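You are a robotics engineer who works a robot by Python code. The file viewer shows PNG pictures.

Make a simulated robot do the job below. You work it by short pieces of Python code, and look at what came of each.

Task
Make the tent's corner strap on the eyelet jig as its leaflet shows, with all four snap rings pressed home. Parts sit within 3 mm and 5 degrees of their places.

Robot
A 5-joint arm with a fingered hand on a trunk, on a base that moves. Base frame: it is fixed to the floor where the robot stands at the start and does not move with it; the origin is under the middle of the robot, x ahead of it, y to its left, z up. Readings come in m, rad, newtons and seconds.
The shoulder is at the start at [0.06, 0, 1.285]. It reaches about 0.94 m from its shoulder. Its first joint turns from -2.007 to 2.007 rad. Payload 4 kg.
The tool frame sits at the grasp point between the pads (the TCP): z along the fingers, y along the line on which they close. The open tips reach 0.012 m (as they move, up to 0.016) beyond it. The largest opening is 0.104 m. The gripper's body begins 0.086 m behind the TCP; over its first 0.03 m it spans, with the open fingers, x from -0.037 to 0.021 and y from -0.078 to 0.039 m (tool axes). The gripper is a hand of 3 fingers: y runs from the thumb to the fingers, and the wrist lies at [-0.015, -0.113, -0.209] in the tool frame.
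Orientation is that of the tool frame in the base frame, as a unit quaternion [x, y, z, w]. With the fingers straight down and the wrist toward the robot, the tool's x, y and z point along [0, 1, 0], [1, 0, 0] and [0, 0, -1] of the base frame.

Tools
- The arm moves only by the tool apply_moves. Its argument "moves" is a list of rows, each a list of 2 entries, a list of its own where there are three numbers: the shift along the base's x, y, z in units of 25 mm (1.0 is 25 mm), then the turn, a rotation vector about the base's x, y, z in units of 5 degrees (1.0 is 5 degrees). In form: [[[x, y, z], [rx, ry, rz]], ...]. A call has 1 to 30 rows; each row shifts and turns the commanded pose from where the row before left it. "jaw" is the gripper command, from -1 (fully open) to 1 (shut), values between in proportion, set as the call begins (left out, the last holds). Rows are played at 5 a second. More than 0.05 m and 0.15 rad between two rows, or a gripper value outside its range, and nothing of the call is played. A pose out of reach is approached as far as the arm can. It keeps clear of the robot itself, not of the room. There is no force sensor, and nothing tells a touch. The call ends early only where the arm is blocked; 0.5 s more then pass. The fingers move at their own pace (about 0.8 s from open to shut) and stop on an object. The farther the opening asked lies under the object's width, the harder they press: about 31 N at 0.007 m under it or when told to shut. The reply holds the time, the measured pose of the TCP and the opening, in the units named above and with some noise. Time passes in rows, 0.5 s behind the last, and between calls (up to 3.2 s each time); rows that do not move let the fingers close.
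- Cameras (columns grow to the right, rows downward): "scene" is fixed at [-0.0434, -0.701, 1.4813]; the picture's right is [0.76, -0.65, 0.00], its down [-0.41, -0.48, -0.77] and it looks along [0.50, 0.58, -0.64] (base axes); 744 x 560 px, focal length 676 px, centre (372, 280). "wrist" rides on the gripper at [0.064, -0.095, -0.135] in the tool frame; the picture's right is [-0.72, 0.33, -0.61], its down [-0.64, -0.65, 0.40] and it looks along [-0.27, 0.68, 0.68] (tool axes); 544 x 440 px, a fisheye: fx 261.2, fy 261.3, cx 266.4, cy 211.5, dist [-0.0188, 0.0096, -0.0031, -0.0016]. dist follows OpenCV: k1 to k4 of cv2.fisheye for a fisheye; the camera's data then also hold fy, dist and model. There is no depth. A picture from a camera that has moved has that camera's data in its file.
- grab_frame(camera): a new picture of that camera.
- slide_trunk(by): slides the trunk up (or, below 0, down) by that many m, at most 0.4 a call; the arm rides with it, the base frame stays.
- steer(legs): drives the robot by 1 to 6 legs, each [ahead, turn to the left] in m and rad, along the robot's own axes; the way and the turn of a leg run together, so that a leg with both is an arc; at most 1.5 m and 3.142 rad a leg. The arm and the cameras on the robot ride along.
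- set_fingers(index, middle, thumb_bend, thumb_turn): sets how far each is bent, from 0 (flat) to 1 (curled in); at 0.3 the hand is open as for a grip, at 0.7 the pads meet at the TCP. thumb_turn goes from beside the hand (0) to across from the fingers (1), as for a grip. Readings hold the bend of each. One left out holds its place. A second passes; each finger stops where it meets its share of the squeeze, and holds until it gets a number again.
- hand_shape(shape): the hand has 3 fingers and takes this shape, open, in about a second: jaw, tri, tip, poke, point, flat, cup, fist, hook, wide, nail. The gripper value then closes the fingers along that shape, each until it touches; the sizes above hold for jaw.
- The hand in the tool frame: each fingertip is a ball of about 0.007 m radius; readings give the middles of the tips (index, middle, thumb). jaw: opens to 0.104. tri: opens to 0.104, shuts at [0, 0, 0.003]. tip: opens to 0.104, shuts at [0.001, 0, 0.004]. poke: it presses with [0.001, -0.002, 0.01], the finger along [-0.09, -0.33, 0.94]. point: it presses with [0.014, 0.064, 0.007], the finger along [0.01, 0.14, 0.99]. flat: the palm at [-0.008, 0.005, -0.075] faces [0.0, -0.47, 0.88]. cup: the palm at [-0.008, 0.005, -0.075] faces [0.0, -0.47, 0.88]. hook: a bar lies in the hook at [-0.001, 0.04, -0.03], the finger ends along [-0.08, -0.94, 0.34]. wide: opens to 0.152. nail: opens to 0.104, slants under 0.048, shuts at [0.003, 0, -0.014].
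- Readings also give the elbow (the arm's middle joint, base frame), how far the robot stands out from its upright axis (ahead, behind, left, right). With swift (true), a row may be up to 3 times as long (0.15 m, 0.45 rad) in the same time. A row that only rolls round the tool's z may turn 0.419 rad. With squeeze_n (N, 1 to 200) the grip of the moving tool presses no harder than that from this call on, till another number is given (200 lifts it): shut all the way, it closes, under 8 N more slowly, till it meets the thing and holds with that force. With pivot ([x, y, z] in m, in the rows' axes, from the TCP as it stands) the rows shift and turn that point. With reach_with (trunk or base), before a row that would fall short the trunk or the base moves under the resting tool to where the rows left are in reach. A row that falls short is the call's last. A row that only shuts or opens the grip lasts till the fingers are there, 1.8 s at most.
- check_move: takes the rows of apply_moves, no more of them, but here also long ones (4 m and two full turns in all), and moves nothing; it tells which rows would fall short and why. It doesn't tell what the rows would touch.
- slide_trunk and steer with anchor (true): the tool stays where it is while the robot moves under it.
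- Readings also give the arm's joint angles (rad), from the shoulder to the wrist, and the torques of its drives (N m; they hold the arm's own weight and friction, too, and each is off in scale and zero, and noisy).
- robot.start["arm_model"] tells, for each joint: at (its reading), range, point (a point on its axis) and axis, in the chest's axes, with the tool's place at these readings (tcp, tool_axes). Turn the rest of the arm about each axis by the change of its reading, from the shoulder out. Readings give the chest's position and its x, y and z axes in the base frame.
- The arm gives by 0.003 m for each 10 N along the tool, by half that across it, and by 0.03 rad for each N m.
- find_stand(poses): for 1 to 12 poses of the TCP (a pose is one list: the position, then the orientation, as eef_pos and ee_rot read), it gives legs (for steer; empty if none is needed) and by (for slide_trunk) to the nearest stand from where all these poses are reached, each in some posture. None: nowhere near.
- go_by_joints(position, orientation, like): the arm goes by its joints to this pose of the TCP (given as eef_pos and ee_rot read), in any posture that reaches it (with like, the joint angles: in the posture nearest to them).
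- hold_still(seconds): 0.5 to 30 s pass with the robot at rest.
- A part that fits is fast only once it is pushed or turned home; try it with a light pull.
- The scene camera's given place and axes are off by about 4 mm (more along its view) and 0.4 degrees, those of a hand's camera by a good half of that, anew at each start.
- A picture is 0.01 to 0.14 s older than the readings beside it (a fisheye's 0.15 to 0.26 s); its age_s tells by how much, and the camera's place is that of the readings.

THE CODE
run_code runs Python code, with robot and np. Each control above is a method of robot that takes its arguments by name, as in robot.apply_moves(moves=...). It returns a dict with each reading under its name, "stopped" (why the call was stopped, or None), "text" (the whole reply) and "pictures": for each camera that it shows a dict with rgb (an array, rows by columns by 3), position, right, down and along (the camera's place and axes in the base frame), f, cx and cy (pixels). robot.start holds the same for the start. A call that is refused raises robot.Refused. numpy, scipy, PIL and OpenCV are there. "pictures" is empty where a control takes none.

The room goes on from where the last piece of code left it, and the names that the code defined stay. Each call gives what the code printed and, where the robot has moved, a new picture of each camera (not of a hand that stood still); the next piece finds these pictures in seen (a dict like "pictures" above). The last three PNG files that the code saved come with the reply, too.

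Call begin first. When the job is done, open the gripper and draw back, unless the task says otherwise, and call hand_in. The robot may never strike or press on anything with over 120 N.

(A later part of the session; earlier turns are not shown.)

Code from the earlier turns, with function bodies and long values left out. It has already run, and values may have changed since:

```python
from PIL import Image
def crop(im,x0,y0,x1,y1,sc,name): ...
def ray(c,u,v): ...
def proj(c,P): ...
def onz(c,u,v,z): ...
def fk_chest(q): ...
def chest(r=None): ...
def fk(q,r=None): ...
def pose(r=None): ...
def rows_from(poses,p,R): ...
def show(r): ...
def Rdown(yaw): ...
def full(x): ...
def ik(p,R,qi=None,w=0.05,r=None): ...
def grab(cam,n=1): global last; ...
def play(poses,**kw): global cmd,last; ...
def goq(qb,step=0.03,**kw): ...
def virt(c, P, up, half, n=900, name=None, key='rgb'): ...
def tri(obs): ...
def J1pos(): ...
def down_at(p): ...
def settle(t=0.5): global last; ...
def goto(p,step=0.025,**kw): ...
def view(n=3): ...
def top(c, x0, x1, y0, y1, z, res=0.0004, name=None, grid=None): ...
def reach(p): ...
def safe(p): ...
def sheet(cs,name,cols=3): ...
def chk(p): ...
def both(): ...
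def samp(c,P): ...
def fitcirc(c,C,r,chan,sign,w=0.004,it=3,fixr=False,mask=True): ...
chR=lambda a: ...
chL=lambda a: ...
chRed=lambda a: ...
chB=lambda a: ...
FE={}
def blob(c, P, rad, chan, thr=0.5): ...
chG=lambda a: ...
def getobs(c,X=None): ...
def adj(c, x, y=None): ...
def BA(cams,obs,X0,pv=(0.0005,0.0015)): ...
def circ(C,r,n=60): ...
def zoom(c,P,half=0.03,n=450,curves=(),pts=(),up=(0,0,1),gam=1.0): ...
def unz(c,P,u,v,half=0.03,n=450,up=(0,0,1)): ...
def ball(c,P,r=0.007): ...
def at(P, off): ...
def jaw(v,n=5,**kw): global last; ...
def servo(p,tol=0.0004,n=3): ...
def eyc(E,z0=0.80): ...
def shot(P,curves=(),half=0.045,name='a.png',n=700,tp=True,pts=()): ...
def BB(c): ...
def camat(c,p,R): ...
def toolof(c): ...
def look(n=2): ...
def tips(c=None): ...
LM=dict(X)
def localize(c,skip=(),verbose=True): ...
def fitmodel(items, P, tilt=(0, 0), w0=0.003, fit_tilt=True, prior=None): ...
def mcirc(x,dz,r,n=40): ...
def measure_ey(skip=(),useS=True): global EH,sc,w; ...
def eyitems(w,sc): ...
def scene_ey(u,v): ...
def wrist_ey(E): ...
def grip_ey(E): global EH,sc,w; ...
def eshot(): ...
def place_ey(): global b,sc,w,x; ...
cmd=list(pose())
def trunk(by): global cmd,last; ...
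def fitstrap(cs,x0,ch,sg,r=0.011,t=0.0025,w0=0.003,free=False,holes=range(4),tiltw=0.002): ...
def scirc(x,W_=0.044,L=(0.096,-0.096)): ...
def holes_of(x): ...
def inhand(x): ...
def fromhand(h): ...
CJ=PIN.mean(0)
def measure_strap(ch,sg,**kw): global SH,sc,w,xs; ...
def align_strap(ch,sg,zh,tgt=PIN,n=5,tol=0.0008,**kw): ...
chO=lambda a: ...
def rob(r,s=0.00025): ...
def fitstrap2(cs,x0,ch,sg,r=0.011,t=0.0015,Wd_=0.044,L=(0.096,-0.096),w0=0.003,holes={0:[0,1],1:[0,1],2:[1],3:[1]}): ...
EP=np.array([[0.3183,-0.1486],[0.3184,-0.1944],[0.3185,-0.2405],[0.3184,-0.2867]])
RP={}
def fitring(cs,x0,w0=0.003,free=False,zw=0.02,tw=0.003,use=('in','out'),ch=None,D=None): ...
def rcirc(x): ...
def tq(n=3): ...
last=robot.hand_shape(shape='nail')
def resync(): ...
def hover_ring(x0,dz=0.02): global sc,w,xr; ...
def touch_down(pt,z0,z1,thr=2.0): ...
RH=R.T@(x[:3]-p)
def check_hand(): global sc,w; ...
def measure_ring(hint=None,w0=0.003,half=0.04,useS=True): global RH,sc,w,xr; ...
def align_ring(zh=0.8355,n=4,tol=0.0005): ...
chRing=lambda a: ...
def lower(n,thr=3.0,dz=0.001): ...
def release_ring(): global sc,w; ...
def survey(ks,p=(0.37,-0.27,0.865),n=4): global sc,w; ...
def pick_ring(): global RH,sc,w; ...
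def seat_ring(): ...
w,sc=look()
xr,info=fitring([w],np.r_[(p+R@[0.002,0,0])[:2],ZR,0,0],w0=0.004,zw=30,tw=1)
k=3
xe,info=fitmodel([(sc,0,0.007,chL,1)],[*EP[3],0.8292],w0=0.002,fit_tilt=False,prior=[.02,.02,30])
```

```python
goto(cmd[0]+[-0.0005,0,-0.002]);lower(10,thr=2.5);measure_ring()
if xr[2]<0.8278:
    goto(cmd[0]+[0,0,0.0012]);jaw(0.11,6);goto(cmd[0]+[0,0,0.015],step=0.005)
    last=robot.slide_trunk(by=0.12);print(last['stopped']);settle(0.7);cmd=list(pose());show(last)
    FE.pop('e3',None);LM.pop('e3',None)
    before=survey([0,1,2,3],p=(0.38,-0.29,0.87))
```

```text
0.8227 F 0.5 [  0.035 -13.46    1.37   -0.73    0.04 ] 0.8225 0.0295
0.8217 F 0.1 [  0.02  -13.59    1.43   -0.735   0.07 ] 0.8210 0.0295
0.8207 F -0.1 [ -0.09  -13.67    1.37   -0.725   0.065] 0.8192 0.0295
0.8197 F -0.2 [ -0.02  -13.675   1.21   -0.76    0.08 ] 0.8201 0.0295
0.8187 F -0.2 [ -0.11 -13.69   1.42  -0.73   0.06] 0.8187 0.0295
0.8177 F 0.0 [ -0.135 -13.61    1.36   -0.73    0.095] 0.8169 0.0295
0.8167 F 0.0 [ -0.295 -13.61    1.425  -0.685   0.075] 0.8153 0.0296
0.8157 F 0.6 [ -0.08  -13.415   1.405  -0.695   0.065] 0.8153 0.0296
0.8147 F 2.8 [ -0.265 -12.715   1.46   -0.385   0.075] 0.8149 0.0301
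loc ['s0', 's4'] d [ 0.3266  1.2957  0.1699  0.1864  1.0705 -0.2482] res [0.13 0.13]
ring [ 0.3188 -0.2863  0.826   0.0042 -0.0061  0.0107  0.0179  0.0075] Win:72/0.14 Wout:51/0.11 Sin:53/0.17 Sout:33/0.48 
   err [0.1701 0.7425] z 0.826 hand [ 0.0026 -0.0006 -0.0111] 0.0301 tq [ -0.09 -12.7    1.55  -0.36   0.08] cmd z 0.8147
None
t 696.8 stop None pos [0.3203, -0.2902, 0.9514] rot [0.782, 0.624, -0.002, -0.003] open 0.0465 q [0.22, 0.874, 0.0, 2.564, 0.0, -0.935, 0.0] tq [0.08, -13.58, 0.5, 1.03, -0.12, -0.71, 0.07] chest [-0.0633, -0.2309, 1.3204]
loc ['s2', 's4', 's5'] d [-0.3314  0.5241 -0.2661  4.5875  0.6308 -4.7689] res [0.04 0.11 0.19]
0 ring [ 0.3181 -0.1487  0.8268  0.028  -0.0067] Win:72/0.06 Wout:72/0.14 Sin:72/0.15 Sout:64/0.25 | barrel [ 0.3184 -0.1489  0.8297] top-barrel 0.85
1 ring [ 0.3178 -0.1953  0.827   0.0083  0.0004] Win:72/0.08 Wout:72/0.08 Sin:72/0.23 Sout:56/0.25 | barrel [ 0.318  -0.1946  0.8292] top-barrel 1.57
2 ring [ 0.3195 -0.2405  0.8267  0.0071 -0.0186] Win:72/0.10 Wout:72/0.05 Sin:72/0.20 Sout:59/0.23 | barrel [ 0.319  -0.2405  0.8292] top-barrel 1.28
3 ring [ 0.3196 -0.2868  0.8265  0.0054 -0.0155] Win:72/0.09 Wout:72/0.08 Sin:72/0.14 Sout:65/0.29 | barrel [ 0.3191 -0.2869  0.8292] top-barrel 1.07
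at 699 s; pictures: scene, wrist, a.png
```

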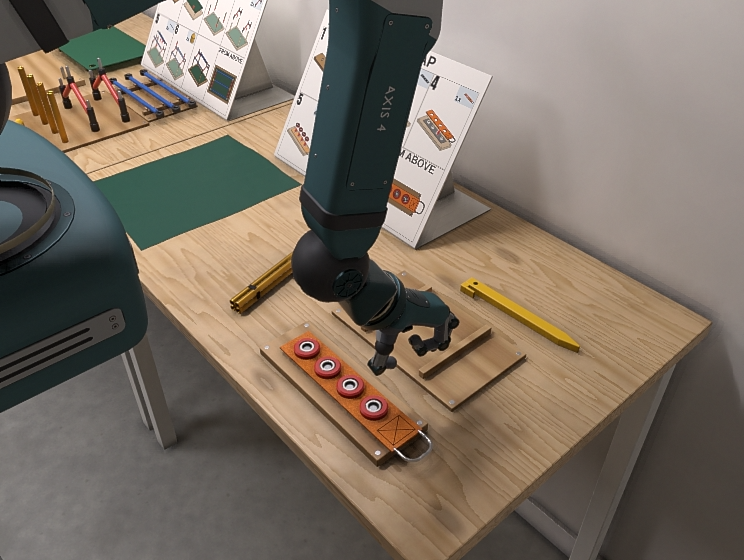

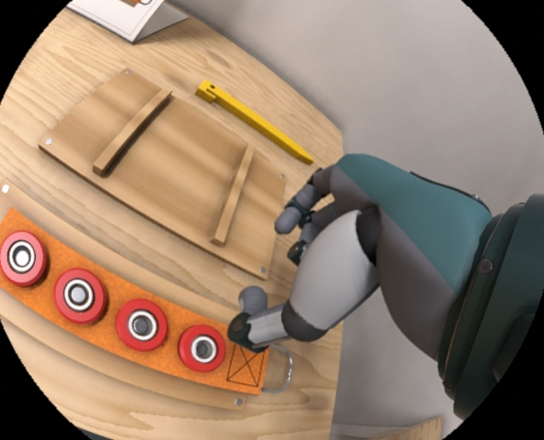

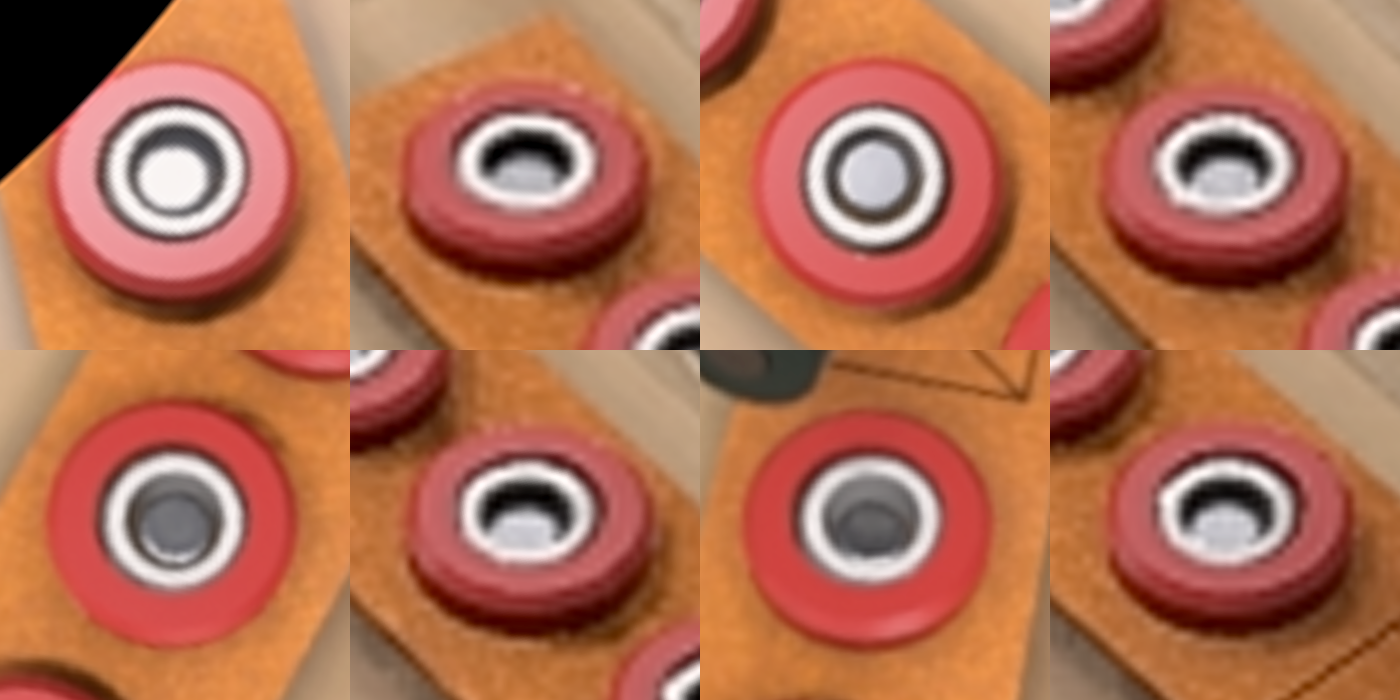

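```python
last=robot.hand_shape(shape='jaw');jaw(0.75,6,squeeze_n=200);settle();print(last['opening'],last['fingertips'],np.array(last['eef_pos'])-cmd[0])
RC=np.array([x[:2] for x in before])
def over_ring(k):
    global w,sc,PG
    T=np.array(last['fingertips'])
    # centre of the circle through the three tips
    A=2*(T[1:,:2]-T[0,:2]);c=np.linalg.solve(A,(T[1:,:2]**2).sum(1)-(T[0,:2]**2).sum());PG=np.r_[c,0.0038];print('PG',PG,'r',np.linalg.norm(T[0,:2]-c))
    PG=np.array([-0.002,0.0,0.0038])
    tgt=at([*RC[k],0.8302+0.007+0.004],PG)
    goto(cmd[0]*[1,1,0]+[0,0,0.865],step=0.01);goto(tgt+[0,0,0.018],step=0.015);goto(tgt,step=0.005)
    for i in range(3):
        w,sc=look();w=localize(w);p,R=toolof(w);e=tgt-p;print('e',e*1000)
        if np.abs(e[:2]).max()<0.0006: break
        goto(cmd[0]+e*0.9)
    shot([*RC[k],0.835],[circ([*RC[k],0.8302],0.0107),circ([*RC[k],0.8302],0.016)],half=0.035)
over_ring(3)
```

```text
0.0117 [[0.0063, 0.0132, 0.0045], [-0.0111, 0.0126, 0.0041], [0.0004, -0.0151, 0.003]] [-0.0004 -0.0012 -0.0013]
PG [-0.002   0.0002  0.0038] r 0.01543869084990635
loc ['s0', 's4'] d [-0.4808  0.5106 -0.3977 -0.3798  0.8233  0.3767] res [0.06 0.09]
e [ 0.4808 -0.5106  0.3977]
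at 707 s; pictures: scene, wrist, a.png
```

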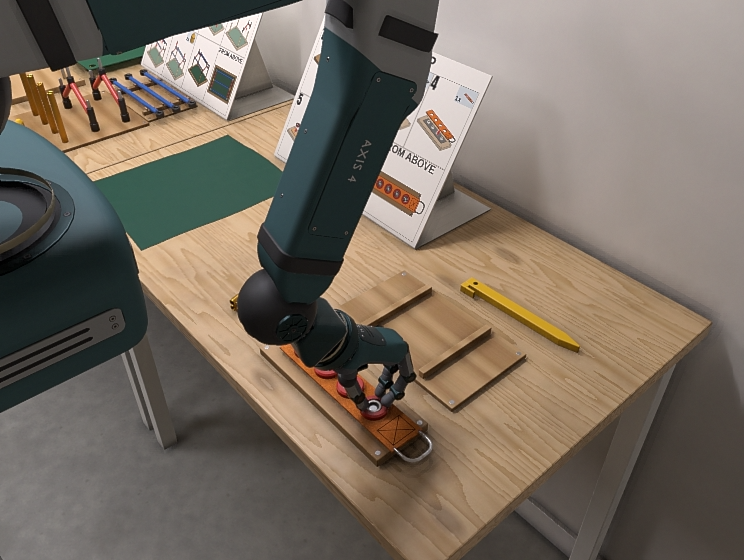

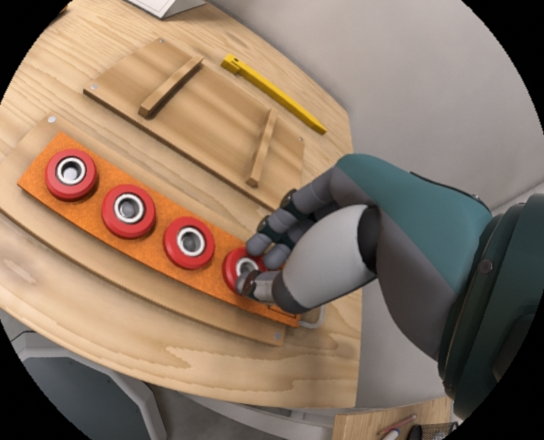

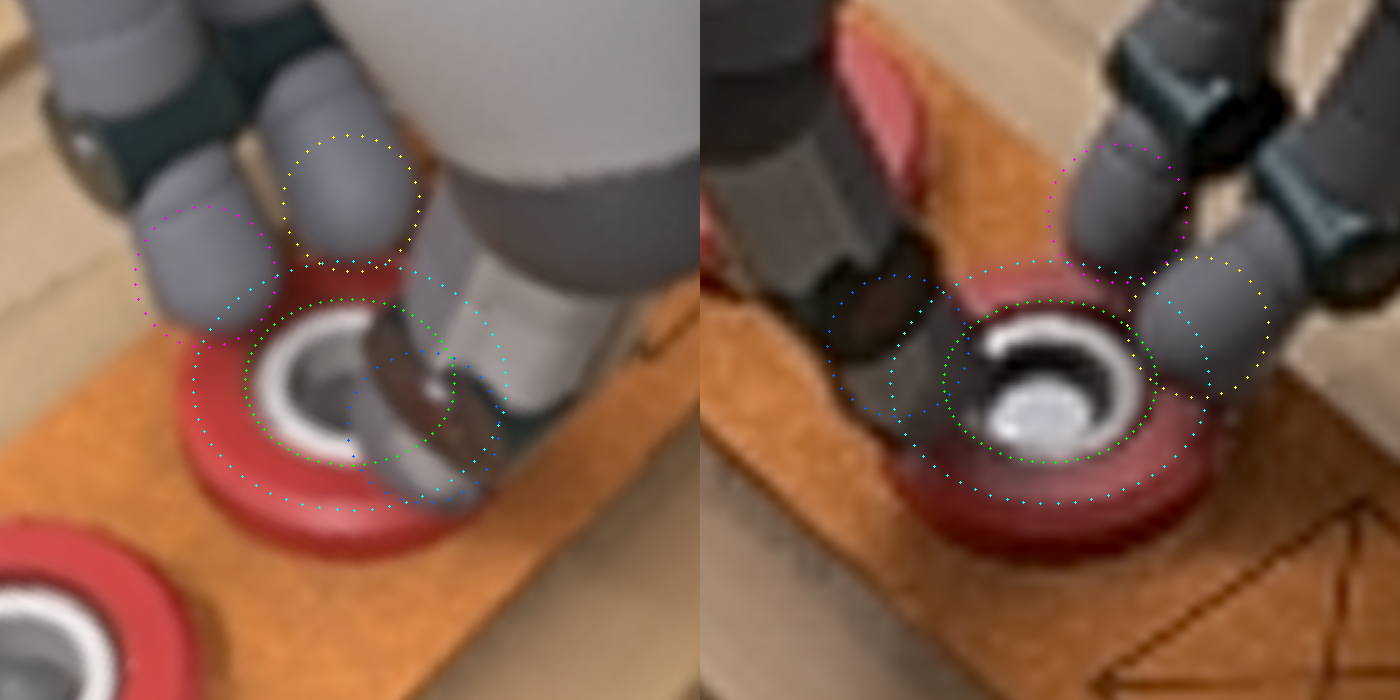

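```python
jaw(0.785,6);settle();print(last['opening'],last['fingertips'])
def press(Fmax,nmax=30,dz=0.001,t0=None):
    t0=tq(2)[0] if t0 is None else t0;rr=np.linalg.norm(cmd[0][:2]-J1pos()[:2]);log=[]
    for i in range(nmax):
        if not goto(cmd[0]+[0,0,-dz]): break
        t,zz=tq(1);F=(t[1]-t0[1])/rr
        # vertical and radial force from the three pitch joints
        q=np.array(last['joint angles']);J=np.array([(fk(q+1e-4*np.eye(7)[j])[0]-fk(q)[0])/1e-4 for j in(1,3,5)]);u=np.r_[(cmd[0][:2]-J1pos()[:2])/rr,0]
        f=np.linalg.lstsq(np.c_[J@u,J[:,2]],-(t-t0)[1:4],rcond=None)[0]
        print('%.4f F2 %.1f Fr %.1f Fz %.1f'%(cmd[0][2],F,*f),'d',np.round((np.array(last['eef_pos'])-cmd[0])*1000,1),'z %.4f'%zz,np.round(np.array(last['fingertips'])[:,1:]*1000).tolist())
        if max(F,f[1])>Fmax: break
    return t0
T0=press(20)
w,sc=look();w=localize(w);shot([*RC[3],0.832],half=0.035,tp=False)
```

```text
0.0104 [[0.0063, 0.0121, 0.0036], [-0.0105, 0.0114, 0.004], [-0.0003, -0.0136, 0.0032]]
0.8440 F2 0.1 Fr 0.1 Fz -0.0 d [ 0.1  0.5 -0.4] z 0.8436 [[12.0, 4.0], [11.0, 4.0], [-14.0, 3.0]]
0.8430 F2 1.0 Fr -0.2 Fz 1.5 d [-0.3  0.7  0.6] z 0.8436 [[12.0, 4.0], [11.0, 4.0], [-14.0, 3.0]]
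0.8420 F2 4.4 Fr -0.2 Fz 4.6 d [-0.1  0.9  1.1] z 0.8431 [[13.0, 4.0], [11.0, 4.0], [-13.0, 2.0]]
0.8410 F2 4.6 Fr -0.9 Fz 5.9 d [-1.5  2.1  0.6] z 0.8416 [[9.0, 4.0], [11.0, 3.0], [-10.0, 2.0]]
0.8400 F2 8.5 Fr 0.2 Fz 8.2 d [-1.5  1.9  1.7] z 0.8417 [[9.0, 4.0], [11.0, 3.0], [-9.0, 2.0]]
0.8390 F2 13.2 Fr 0.2 Fz 13.1 d [-1.4  1.9  2.6] z 0.8416 [[9.0, 4.0], [11.0, 3.0], [-9.0, 2.0]]
0.8380 F2 13.5 Fr -0.5 Fz 14.4 d [-1.4  1.8  3.6] z 0.8416 [[9.0, 4.0], [11.0, 3.0], [-9.0, 2.0]]
0.8370 F2 16.8 Fr -1.1 Fz 18.3 d [ 0.5 -0.8  4.9] z 0.8419 [[9.0, 4.0], [11.0, 3.0], [-9.0, 2.0]]
0.8360 F2 17.3 Fr -0.2 Fz 17.7 d [ 0.5 -0.9  5.9] z 0.8419 [[9.0, 4.0], [11.0, 3.0], [-9.0, 2.0]]
0.8350 F2 19.8 Fr -0.3 Fz 20.4 d [ 0.5 -0.9  6.9] z 0.8419 [[9.0, 4.0], [11.0, 3.0], [-9.0, 2.0]]
no landmarks
at 720 s; pictures: scene, wrist, a.png
```

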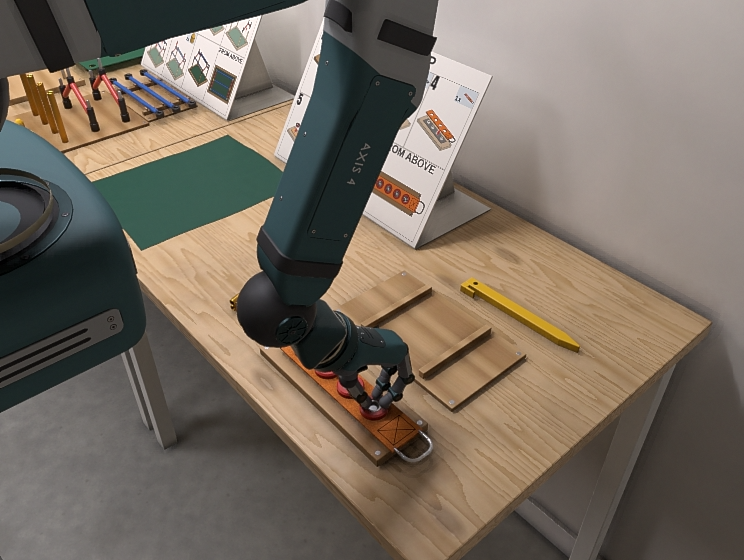

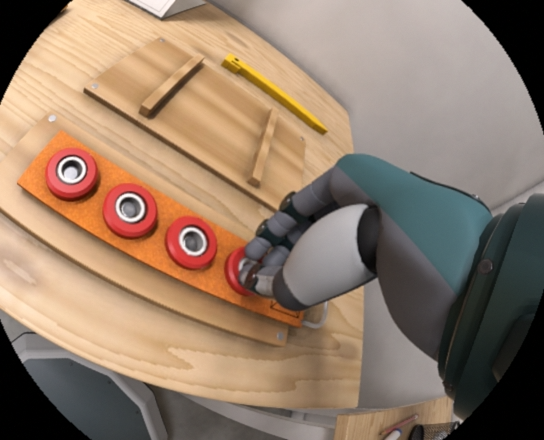

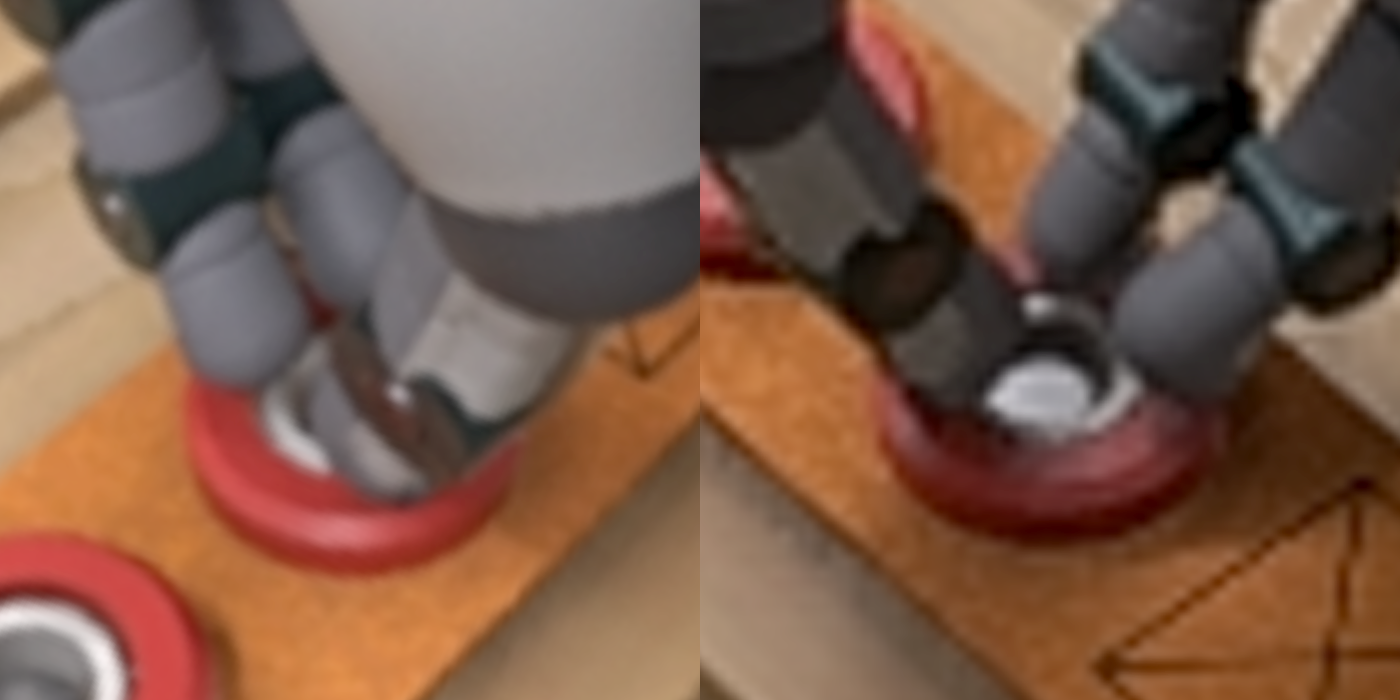

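```python
goto(cmd[0]*[1,1,0]+[0,0,0.846],step=0.003);goto(cmd[0]*[1,1,0]+[0,0,0.87],step=0.008)
mid=survey([0,1,2,3],p=(0.38,-0.29,0.87));Image.open('a.png').save('b.png')
goto([0.38,-0.29,0.885]);last=robot.hand_shape(shape='poke');w,sc=look();w=localize(w);print(last['text']);shot(cmd[0],half=0.06)
```

```text
loc ['s2', 's4', 's5'] d [-0.9976  2.2805 -1.2595 -1.7285  1.3348  1.0582] res [0.38 0.13 2.45]
0 ring [ 0.3185 -0.1483  0.8262  0.0267 -0.0067] Win:72/0.06 Wout:72/0.14 Sin:72/0.18 Sout:64/0.24 | barrel [ 0.3188 -0.1484  0.8291] top-barrel 0.87
1 ring [ 0.3183 -0.195   0.8264 -0.0015 -0.0058] Win:72/0.12 Wout:72/0.07 Sin:72/0.25 Sout:58/0.29 | barrel [ 0.3184 -0.1942  0.8286] top-barrel 1.62
2 ring [ 0.32   -0.2404  0.8262  0.0024 -0.0179] Win:72/0.07 Wout:72/0.05 Sin:72/0.21 Sout:61/0.35 | barrel [ 0.3195 -0.2402  0.8287] top-barrel 1.25
3 ring [ 0.3199 -0.2866  0.8264 -0.     -0.0159] Win:72/0.16 Wout:72/0.11 Sin:72/0.14 Sout:62/0.34 | barrel [ 0.32   -0.2867  0.8289] top-barrel 1.22
loc ['s2', 's4'] d [-1.7169  1.4807 -1.917  -0.0623  0.2839  0.9594] res [0.03 0.05]
clock: 727.1
eef_pos: [0.3782, -0.2894, 0.8829]
ee_rot: [0.771, 0.637, -0.001, -0.002]
opening: 0.0
shape: poke
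bend: [0.71, 0.93, 1.0, 1.0]
fingertips: [[0.0021, 0.0001, 0.0036], [-0.0092, -0.0037, -0.0468], [0.0059, -0.0033, -0.0412]]
joint angles: [0.185, 1.084, 0.0, 2.286, 0.0, -0.873, 0.002]
joint torques: [-0.13, -15.39, 0.45, 0.66, -0.11, -0.73, 0.09]
elbow: [0.3068, -0.292, 1.4485]
trunk travel left (down, up): [-0.836, 0.154]
robot x, y, heading: [-0.0623, -0.2327, -0.006]
stands out: [0.486, 0.286, 0.326, 0.326]
chest position: [-0.0629, -0.2314, 1.3201]
chest axes: [[1.0, -0.0039, 0.0], [0.0039, 1.0, -0.0001], [0.0, 0.0001, 1.0]]
at 727 s; pictures: scene, wrist, b.png, a.png
```

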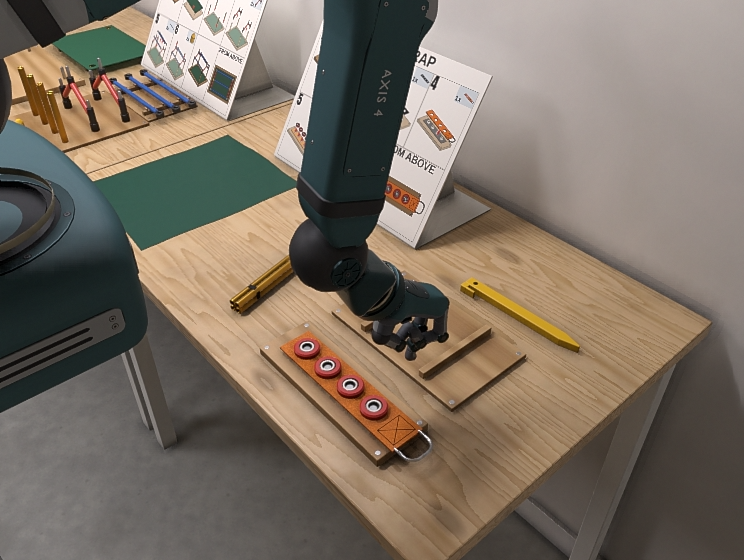

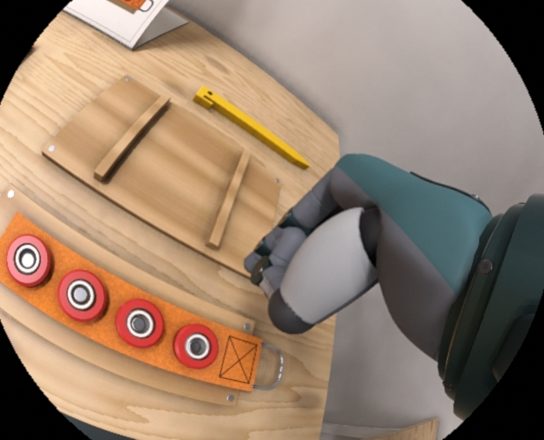

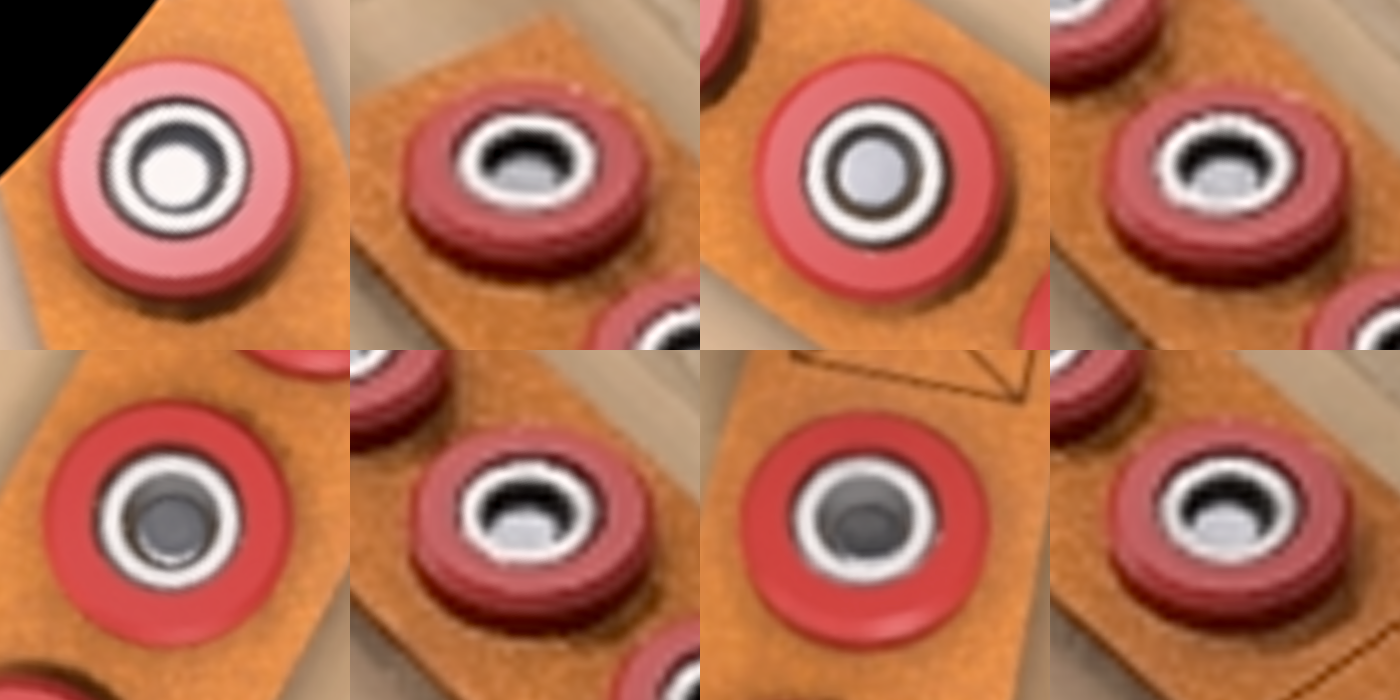

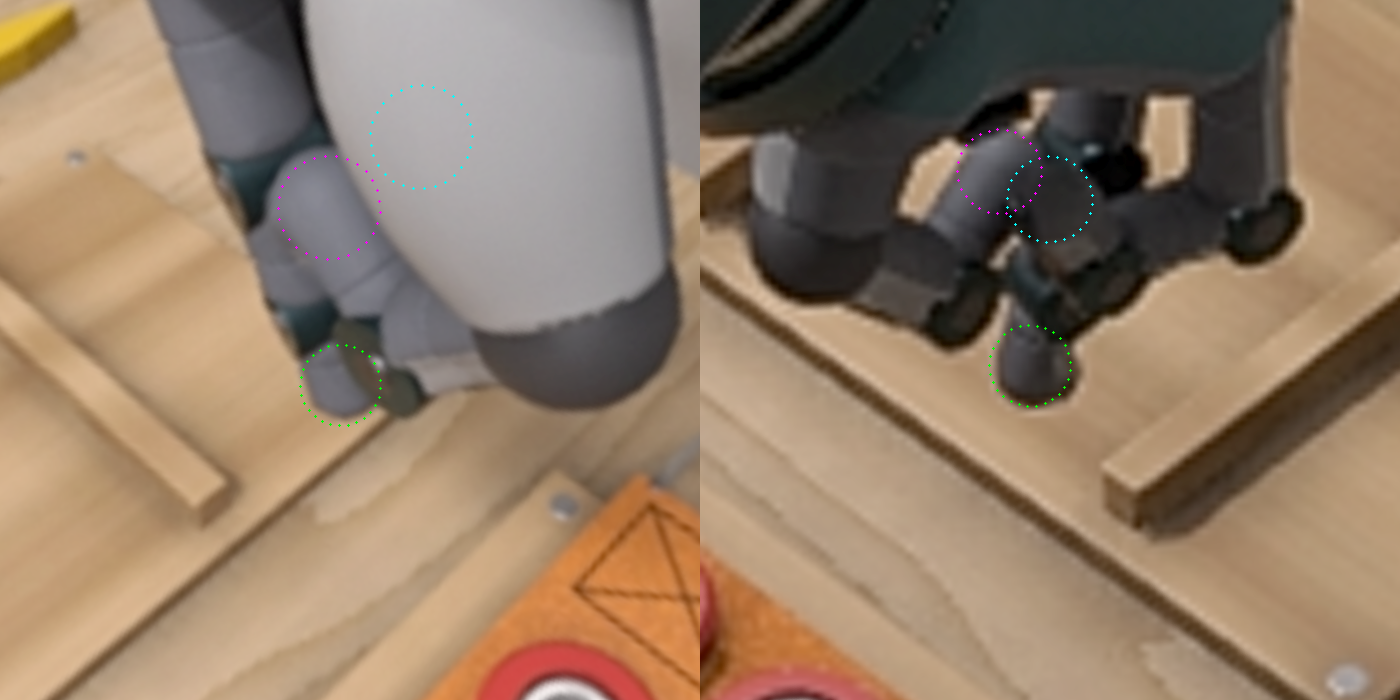

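```python
RC=np.array([x[:2] for x in before]);RC[3]=[0.3194,-0.2866]
PK=np.array([0.002,0.0005,0.0036])
def over_side(k,side,rad=0.0137):
    global w,sc
    R=down_at([*RC[k],0.84])[1];P=np.r_[RC[k],0.8302+0.007+0.005]+side*rad*R[:,0];tgt=at(P,PK)
    goto(cmd[0]*[1,1,0]+[0,0,max(cmd[0][2],0.856)],step=0.01);goto(tgt+[0,0,0.010],step=0.015);goto(tgt,step=0.005)
    for i in range(3):
        w,sc=look();w=localize(w,verbose=False);p,R=toolof(w);e=tgt-p;print('e',e*1000)
        if np.abs(e[:2]).max()<0.0007: break
        goto(cmd[0]+e*0.9)
    return P
P=over_side(3,1)
shot([*RC[3],0.835],[circ([*RC[3],0.8302],0.0107),circ([*RC[3],0.8302],0.016)],half=0.035,name='b.png')
T0=press(12)
w,sc=look();w=localize(camat(w,*pose()));shot([*RC[3],0.832],half=0.035,tp=False)
```

```text
e [ 0.7916 -0.7424  0.4131]
e [ 0.3163 -0.1213  0.3246]
0.8452 F2 -0.2 Fr -0.2 Fz 0.1 d [-1.3  0.4 -1.3] z 0.8439 [[0.0, 3.0], [-4.0, -47.0], [-3.0, -41.0]]
0.8442 F2 0.3 Fr 0.3 Fz -0.2 d [-0.9  0.3 -1.9] z 0.8423 [[0.0, 3.0], [-4.0, -47.0], [-3.0, -41.0]]
0.8432 F2 0.1 Fr 0.4 Fz -0.5 d [-1.2  2.3 -1.5] z 0.8417 [[0.0, 3.0], [-4.0, -47.0], [-3.0, -41.0]]
0.8422 F2 0.1 Fr -0.1 Fz 0.2 d [ 0.1 -0.3 -1. ] z 0.8412 [[-0.0, 3.0], [-4.0, -47.0], [-3.0, -41.0]]
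0.8412 F2 1.8 Fr -0.3 Fz 2.4 d [-0.3  1.2 -0.2] z 0.8410 [[-0.0, 3.0], [-4.0, -47.0], [-3.0, -41.0]]
0.8402 F2 5.2 Fr -0.9 Fz 6.4 d [-0.8  1.   0.7] z 0.8409 [[-0.0, 3.0], [-4.0, -47.0], [-3.0, -41.0]]
0.8392 F2 9.0 Fr -0.4 Fz 9.5 d [0.2 0.7 1.5] z 0.8407 [[-0.0, 3.0], [-4.0, -47.0], [-3.0, -41.0]]
0.8382 F2 9.2 Fr 0.1 Fz 9.3 d [0.2 0.5 2.5] z 0.8407 [[-0.0, 3.0], [-4.0, -47.0], [-3.0, -41.0]]
0.8372 F2 11.7 Fr -0.7 Fz 12.7 d [0.8 1.2 1.7] z 0.8389 [[-1.0, 3.0], [-4.0, -47.0], [-3.0, -41.0]]
loc ['s0', 's4'] d [-0.3012  0.4618  0.349   0.381  -0.0457 -0.1139] res [0.08 0.07]
at 743 s; pictures: scene, wrist, b.png, a.png
```

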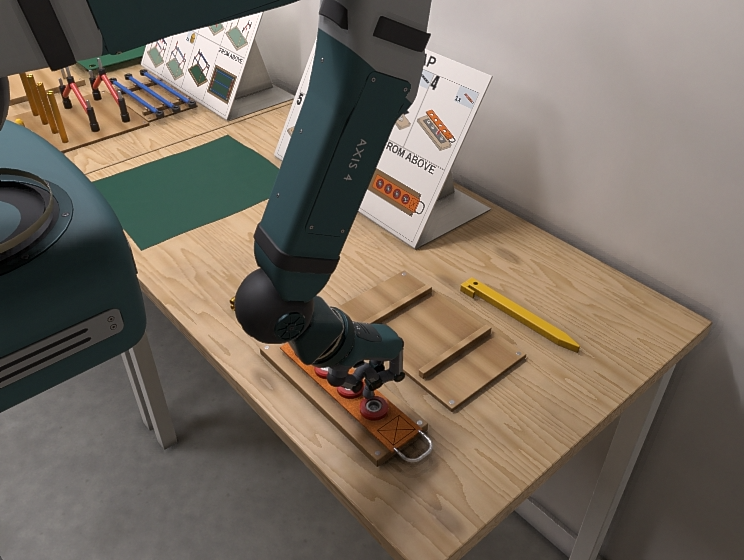

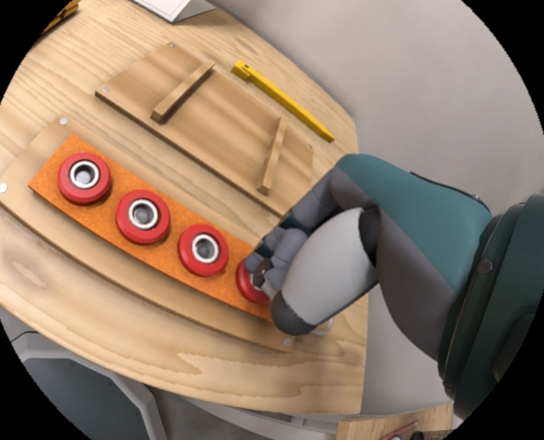

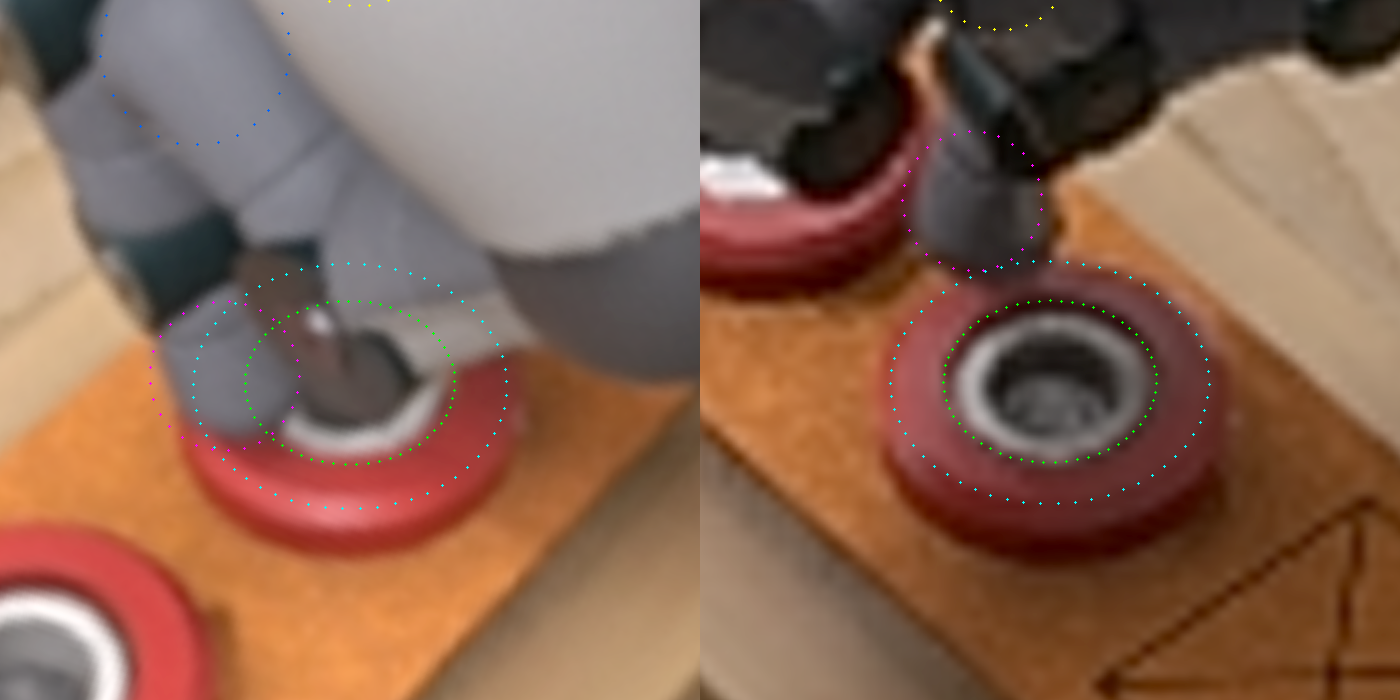

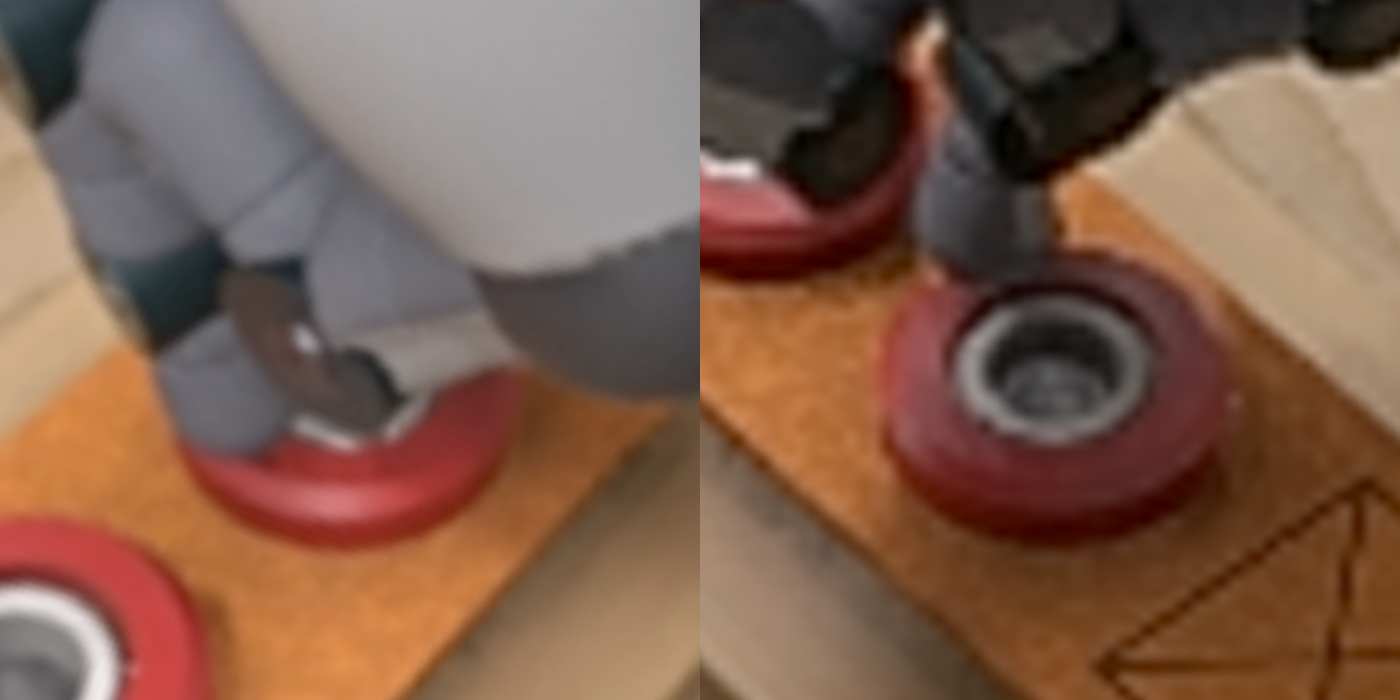

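```python
T0=press(35,nmax=14,t0=T0)
w,sc=look();w=localize(camat(w,*pose()));shot([*RC[3],0.832],half=0.035,tp=False);show(last)
goto(cmd[0]*[1,1,0]+[0,0,0.846],step=0.003)
```

```text
0.8362 F2 11.4 Fr -2.1 Fz 14.5 d [-0.8  1.5  4.6] z 0.8408 [[0.0, 3.0], [-4.0, -47.0], [-3.0, -41.0]]
0.8352 F2 15.5 Fr -1.8 Fz 18.4 d [ 0.  -0.6  5.6] z 0.8408 [[0.0, 3.0], [-4.0, -47.0], [-3.0, -41.0]]
0.8342 F2 20.3 Fr -0.6 Fz 21.6 d [ 0.3 -0.7  6.5] z 0.8407 [[0.0, 3.0], [-4.0, -47.0], [-3.0, -41.0]]
0.8332 F2 21.2 Fr 2.9 Fz 17.1 d [2.3 0.3 5.1] z 0.8383 [[-5.0, -1.0], [-4.0, -47.0], [-3.0, -41.0]]
0.8322 F2 26.6 Fr 5.7 Fz 18.5 d [ 4.7 -0.1  6.5] z 0.8387 [[-6.0, 1.0], [-4.0, -47.0], [-3.0, -41.0]]
0.8312 F2 31.6 Fr 6.3 Fz 22.6 d [ 4.7 -1.2  6.5] z 0.8377 [[-7.0, -1.0], [-4.0, -47.0], [-3.0, -41.0]]
0.8302 F2 24.2 Fr 3.7 Fz 18.6 d [3.1 0.3 3.5] z 0.8337 [[-14.0, -5.0], [-4.0, -47.0], [-3.0, -41.0]]
0.8292 F2 24.7 Fr 2.5 Fz 20.9 d [2.7 1.3 6.1] z 0.8353 [[-12.0, -2.0], [-4.0, -47.0], [-3.0, -41.0]]
0.8282 F2 24.8 Fr 1.3 Fz 22.7 d [1.4 0.4 6.9] z 0.8351 [[-10.0, -3.0], [-4.0, -47.0], [-3.0, -41.0]]
0.8272 F2 27.7 Fr 1.9 Fz 24.6 d [0.9 0.9 8.2] z 0.8354 [[-12.0, -3.0], [-4.0, -47.0], [-3.0, -41.0]]
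0.8262 F2 27.6 Fr 1.8 Fz 24.7 d [0.9 0.9 9.1] z 0.8353 [[-12.0, -4.0], [-4.0, -47.0], [-3.0, -41.0]]
0.8252 F2 29.9 Fr 1.2 Fz 27.7 d [2.6 0.4 8.1] z 0.8333 [[-12.0, -4.0], [-4.0, -47.0], [-3.0, -41.0]]
0.8242 F2 35.4 Fr 4.0 Fz 29.4 d [2.6 1.2 9.7] z 0.8339 [[-13.0, -4.0], [-4.0, -47.0], [-3.0, -41.0]]
loc ['s0', 's4'] d [ 0.2524 -0.3707 -0.494  -0.5798  0.7211 -0.5495] res [0.06 0.09]
t 757.8 stop None pos [0.3243, -0.2744, 0.8341] rot [0.769, 0.64, 0.001, -0.002] open 0.0 q [0.173, 1.286, 0.0, 2.295, 0.0, -1.082, 0.005] tq [-1.29, -3.47, 0.05, 3.75, -0.08, 3.45, -0.19] chest [-0.0649, -0.2311, 1.3209]
at 760 s; pictures: scene, wrist, a.png
```

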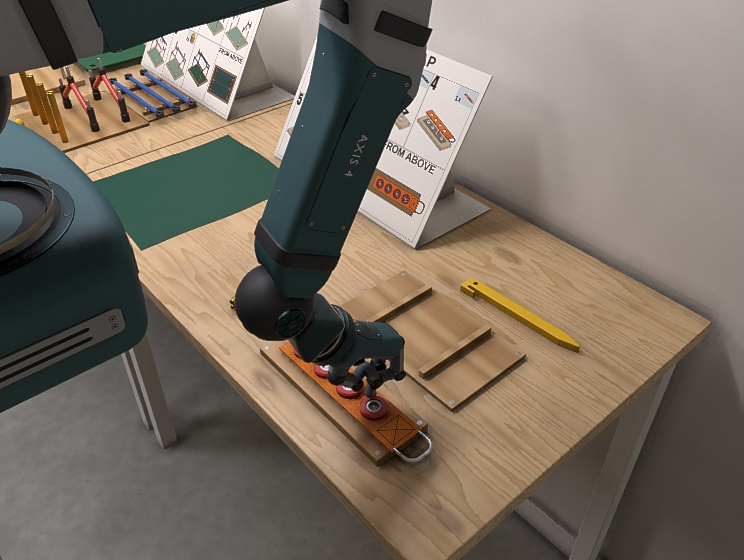

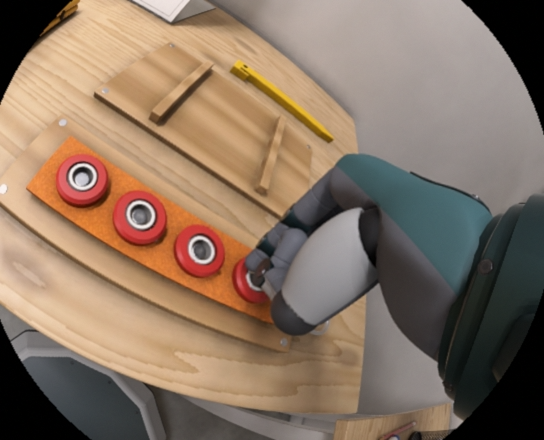

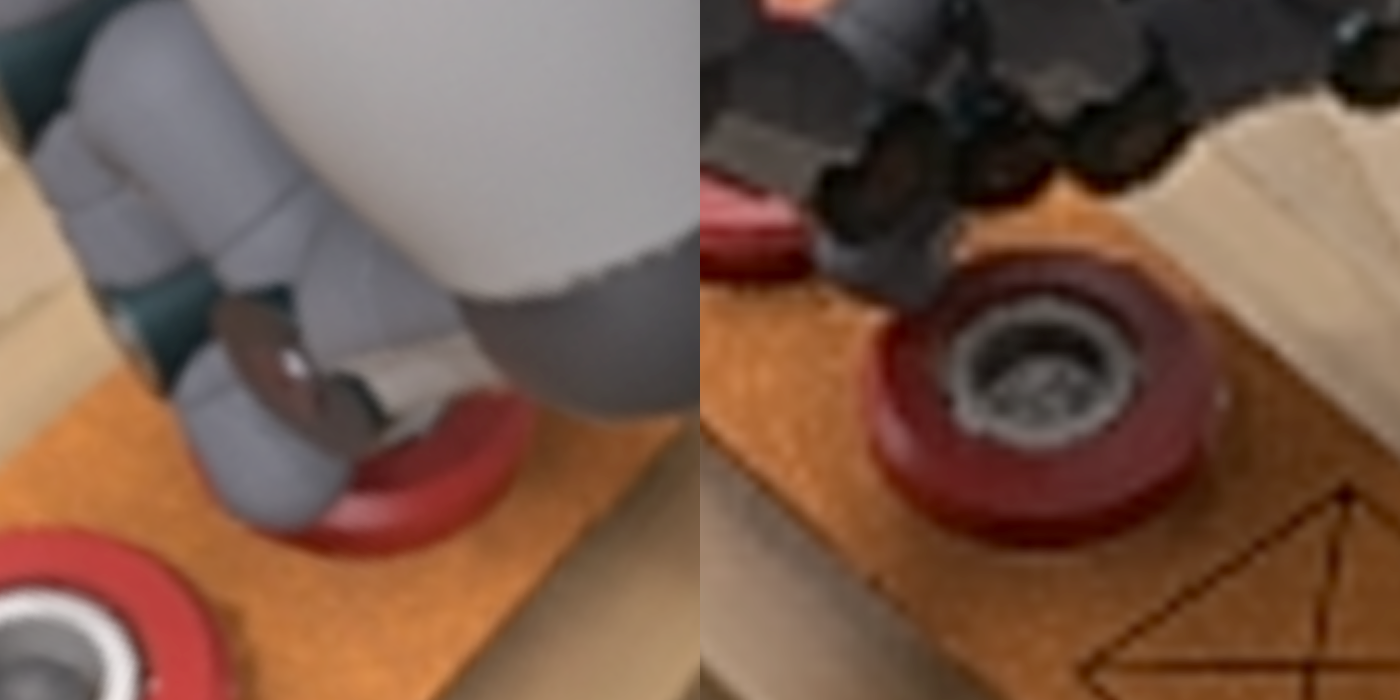

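```python
goto(cmd[0]*[1,1,0]+[0,0,0.875],step=0.008)
last=robot.hand_shape(shape='nail');jaw(0.11,6,squeeze_n=5)
def rel(k,label):
    global w,sc
    w,sc=look(3);w=localize(w,verbose=False)
    return w,sc
def ring_state(k,dz=0):
    x,info=fitring([w,sc],np.r_[RC[k],0.8265+dz,0,0],w0=0.003);
    best=None
    for z in (0,dz/2,dz):
        xe,info2=fitmodel(eyitems(w,sc)[:2],[*RC[k],0.8292+z],w0=0.002,fit_tilt=False)
        sc_=sum(a[0]/(0.1+a[2]) for a in info2)
        if best is None or sc_>best[0]: best=(sc_,xe,info2)
    print('ring',x[:5],info,'| barrel',best[1][:3],[a[0] for a in best[2]],'top-barrel %.2f'%((x[2]+0.00375-best[1][2])*1000));return x
def pull_test(k,lift=0.004):
    global w,sc
    tgt=at([*RC[k],0.8265],[0.0022,-0.0005,-0.0112])
    goto(cmd[0]*[1,1,0]+[0,0,max(cmd[0][2],0.84)]);goto(tgt+[0,0,0.022],step=0.012);goto(tgt+[0,0,0.005],step=0.005)
    for i in range(2):
        w,sc=look();w=localize(w,verbose=False);p,R=toolof(w);e=tgt+[0,0,0.005]-p;print('e',e*1000);goto(cmd[0]+e*0.9)
        if np.abs(e).max()<0.0006: break
    goto(cmd[0]+[0,0,-0.0047],step=0.002);settle();jaw(1,8,squeeze_n=5);t0=tq(2)[0]
    rel(k,'');print(last['opening']);ring_state(k);ims=[zoom(c,[*RC[k],0.828],0.04,500,gam=0.85) for c in(w,sc)];s0=sc;z0=toolof(w)[0][2]
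    goto(cmd[0]+[0,0,lift],step=0.001);t1=tq(2)[0];rel(k,'');print(last['opening'],'F',(t1[1]-t0[1])/0.33,'hand rose',toolof(w)[0][2]-z0);ring_state(k,lift*0.75)
    ims+=[zoom(c,[*RC[k],0.828],0.04,500,gam=0.85) for c in(w,sc)];sheet(ims,'a.png',2)
    sheet([zoom(c,[*CJ,0.82],0.14,600,gam=0.85) for c in(s0,sc)],'b.png',2)
    goto(cmd[0]+[0,0,-lift],step=0.001);settle();jaw(0.11,6);goto(cmd[0]+[0,0,0.025],step=0.005)
pull_test(3)
```

```text
e [ 0.3207 -0.6384  1.2361]
e [ 0.6359 -0.5801  1.0264]
0.0293
ring [ 0.3188 -0.2859  0.8269  0.003  -0.0123] Win:71/0.09 Wout:50/0.10 Sin:54/0.16 Sout:36/0.49 | barrel [ 0.3187 -0.286   0.8293] [72, 30] top-barrel 1.32
0.0292 F -1.1060606060606066 hand rose 0.0034427973802049205
ring [ 0.3186 -0.2861  0.8301 -0.0185 -0.0037] Win:72/0.10 Wout:50/0.12 Sin:53/0.23 Sout:35/0.55 | barrel [ 0.3185 -0.2861  0.8326] [72, 36] top-barrel 1.26
at 783 s; pictures: scene, wrist, a.png, b.png
```

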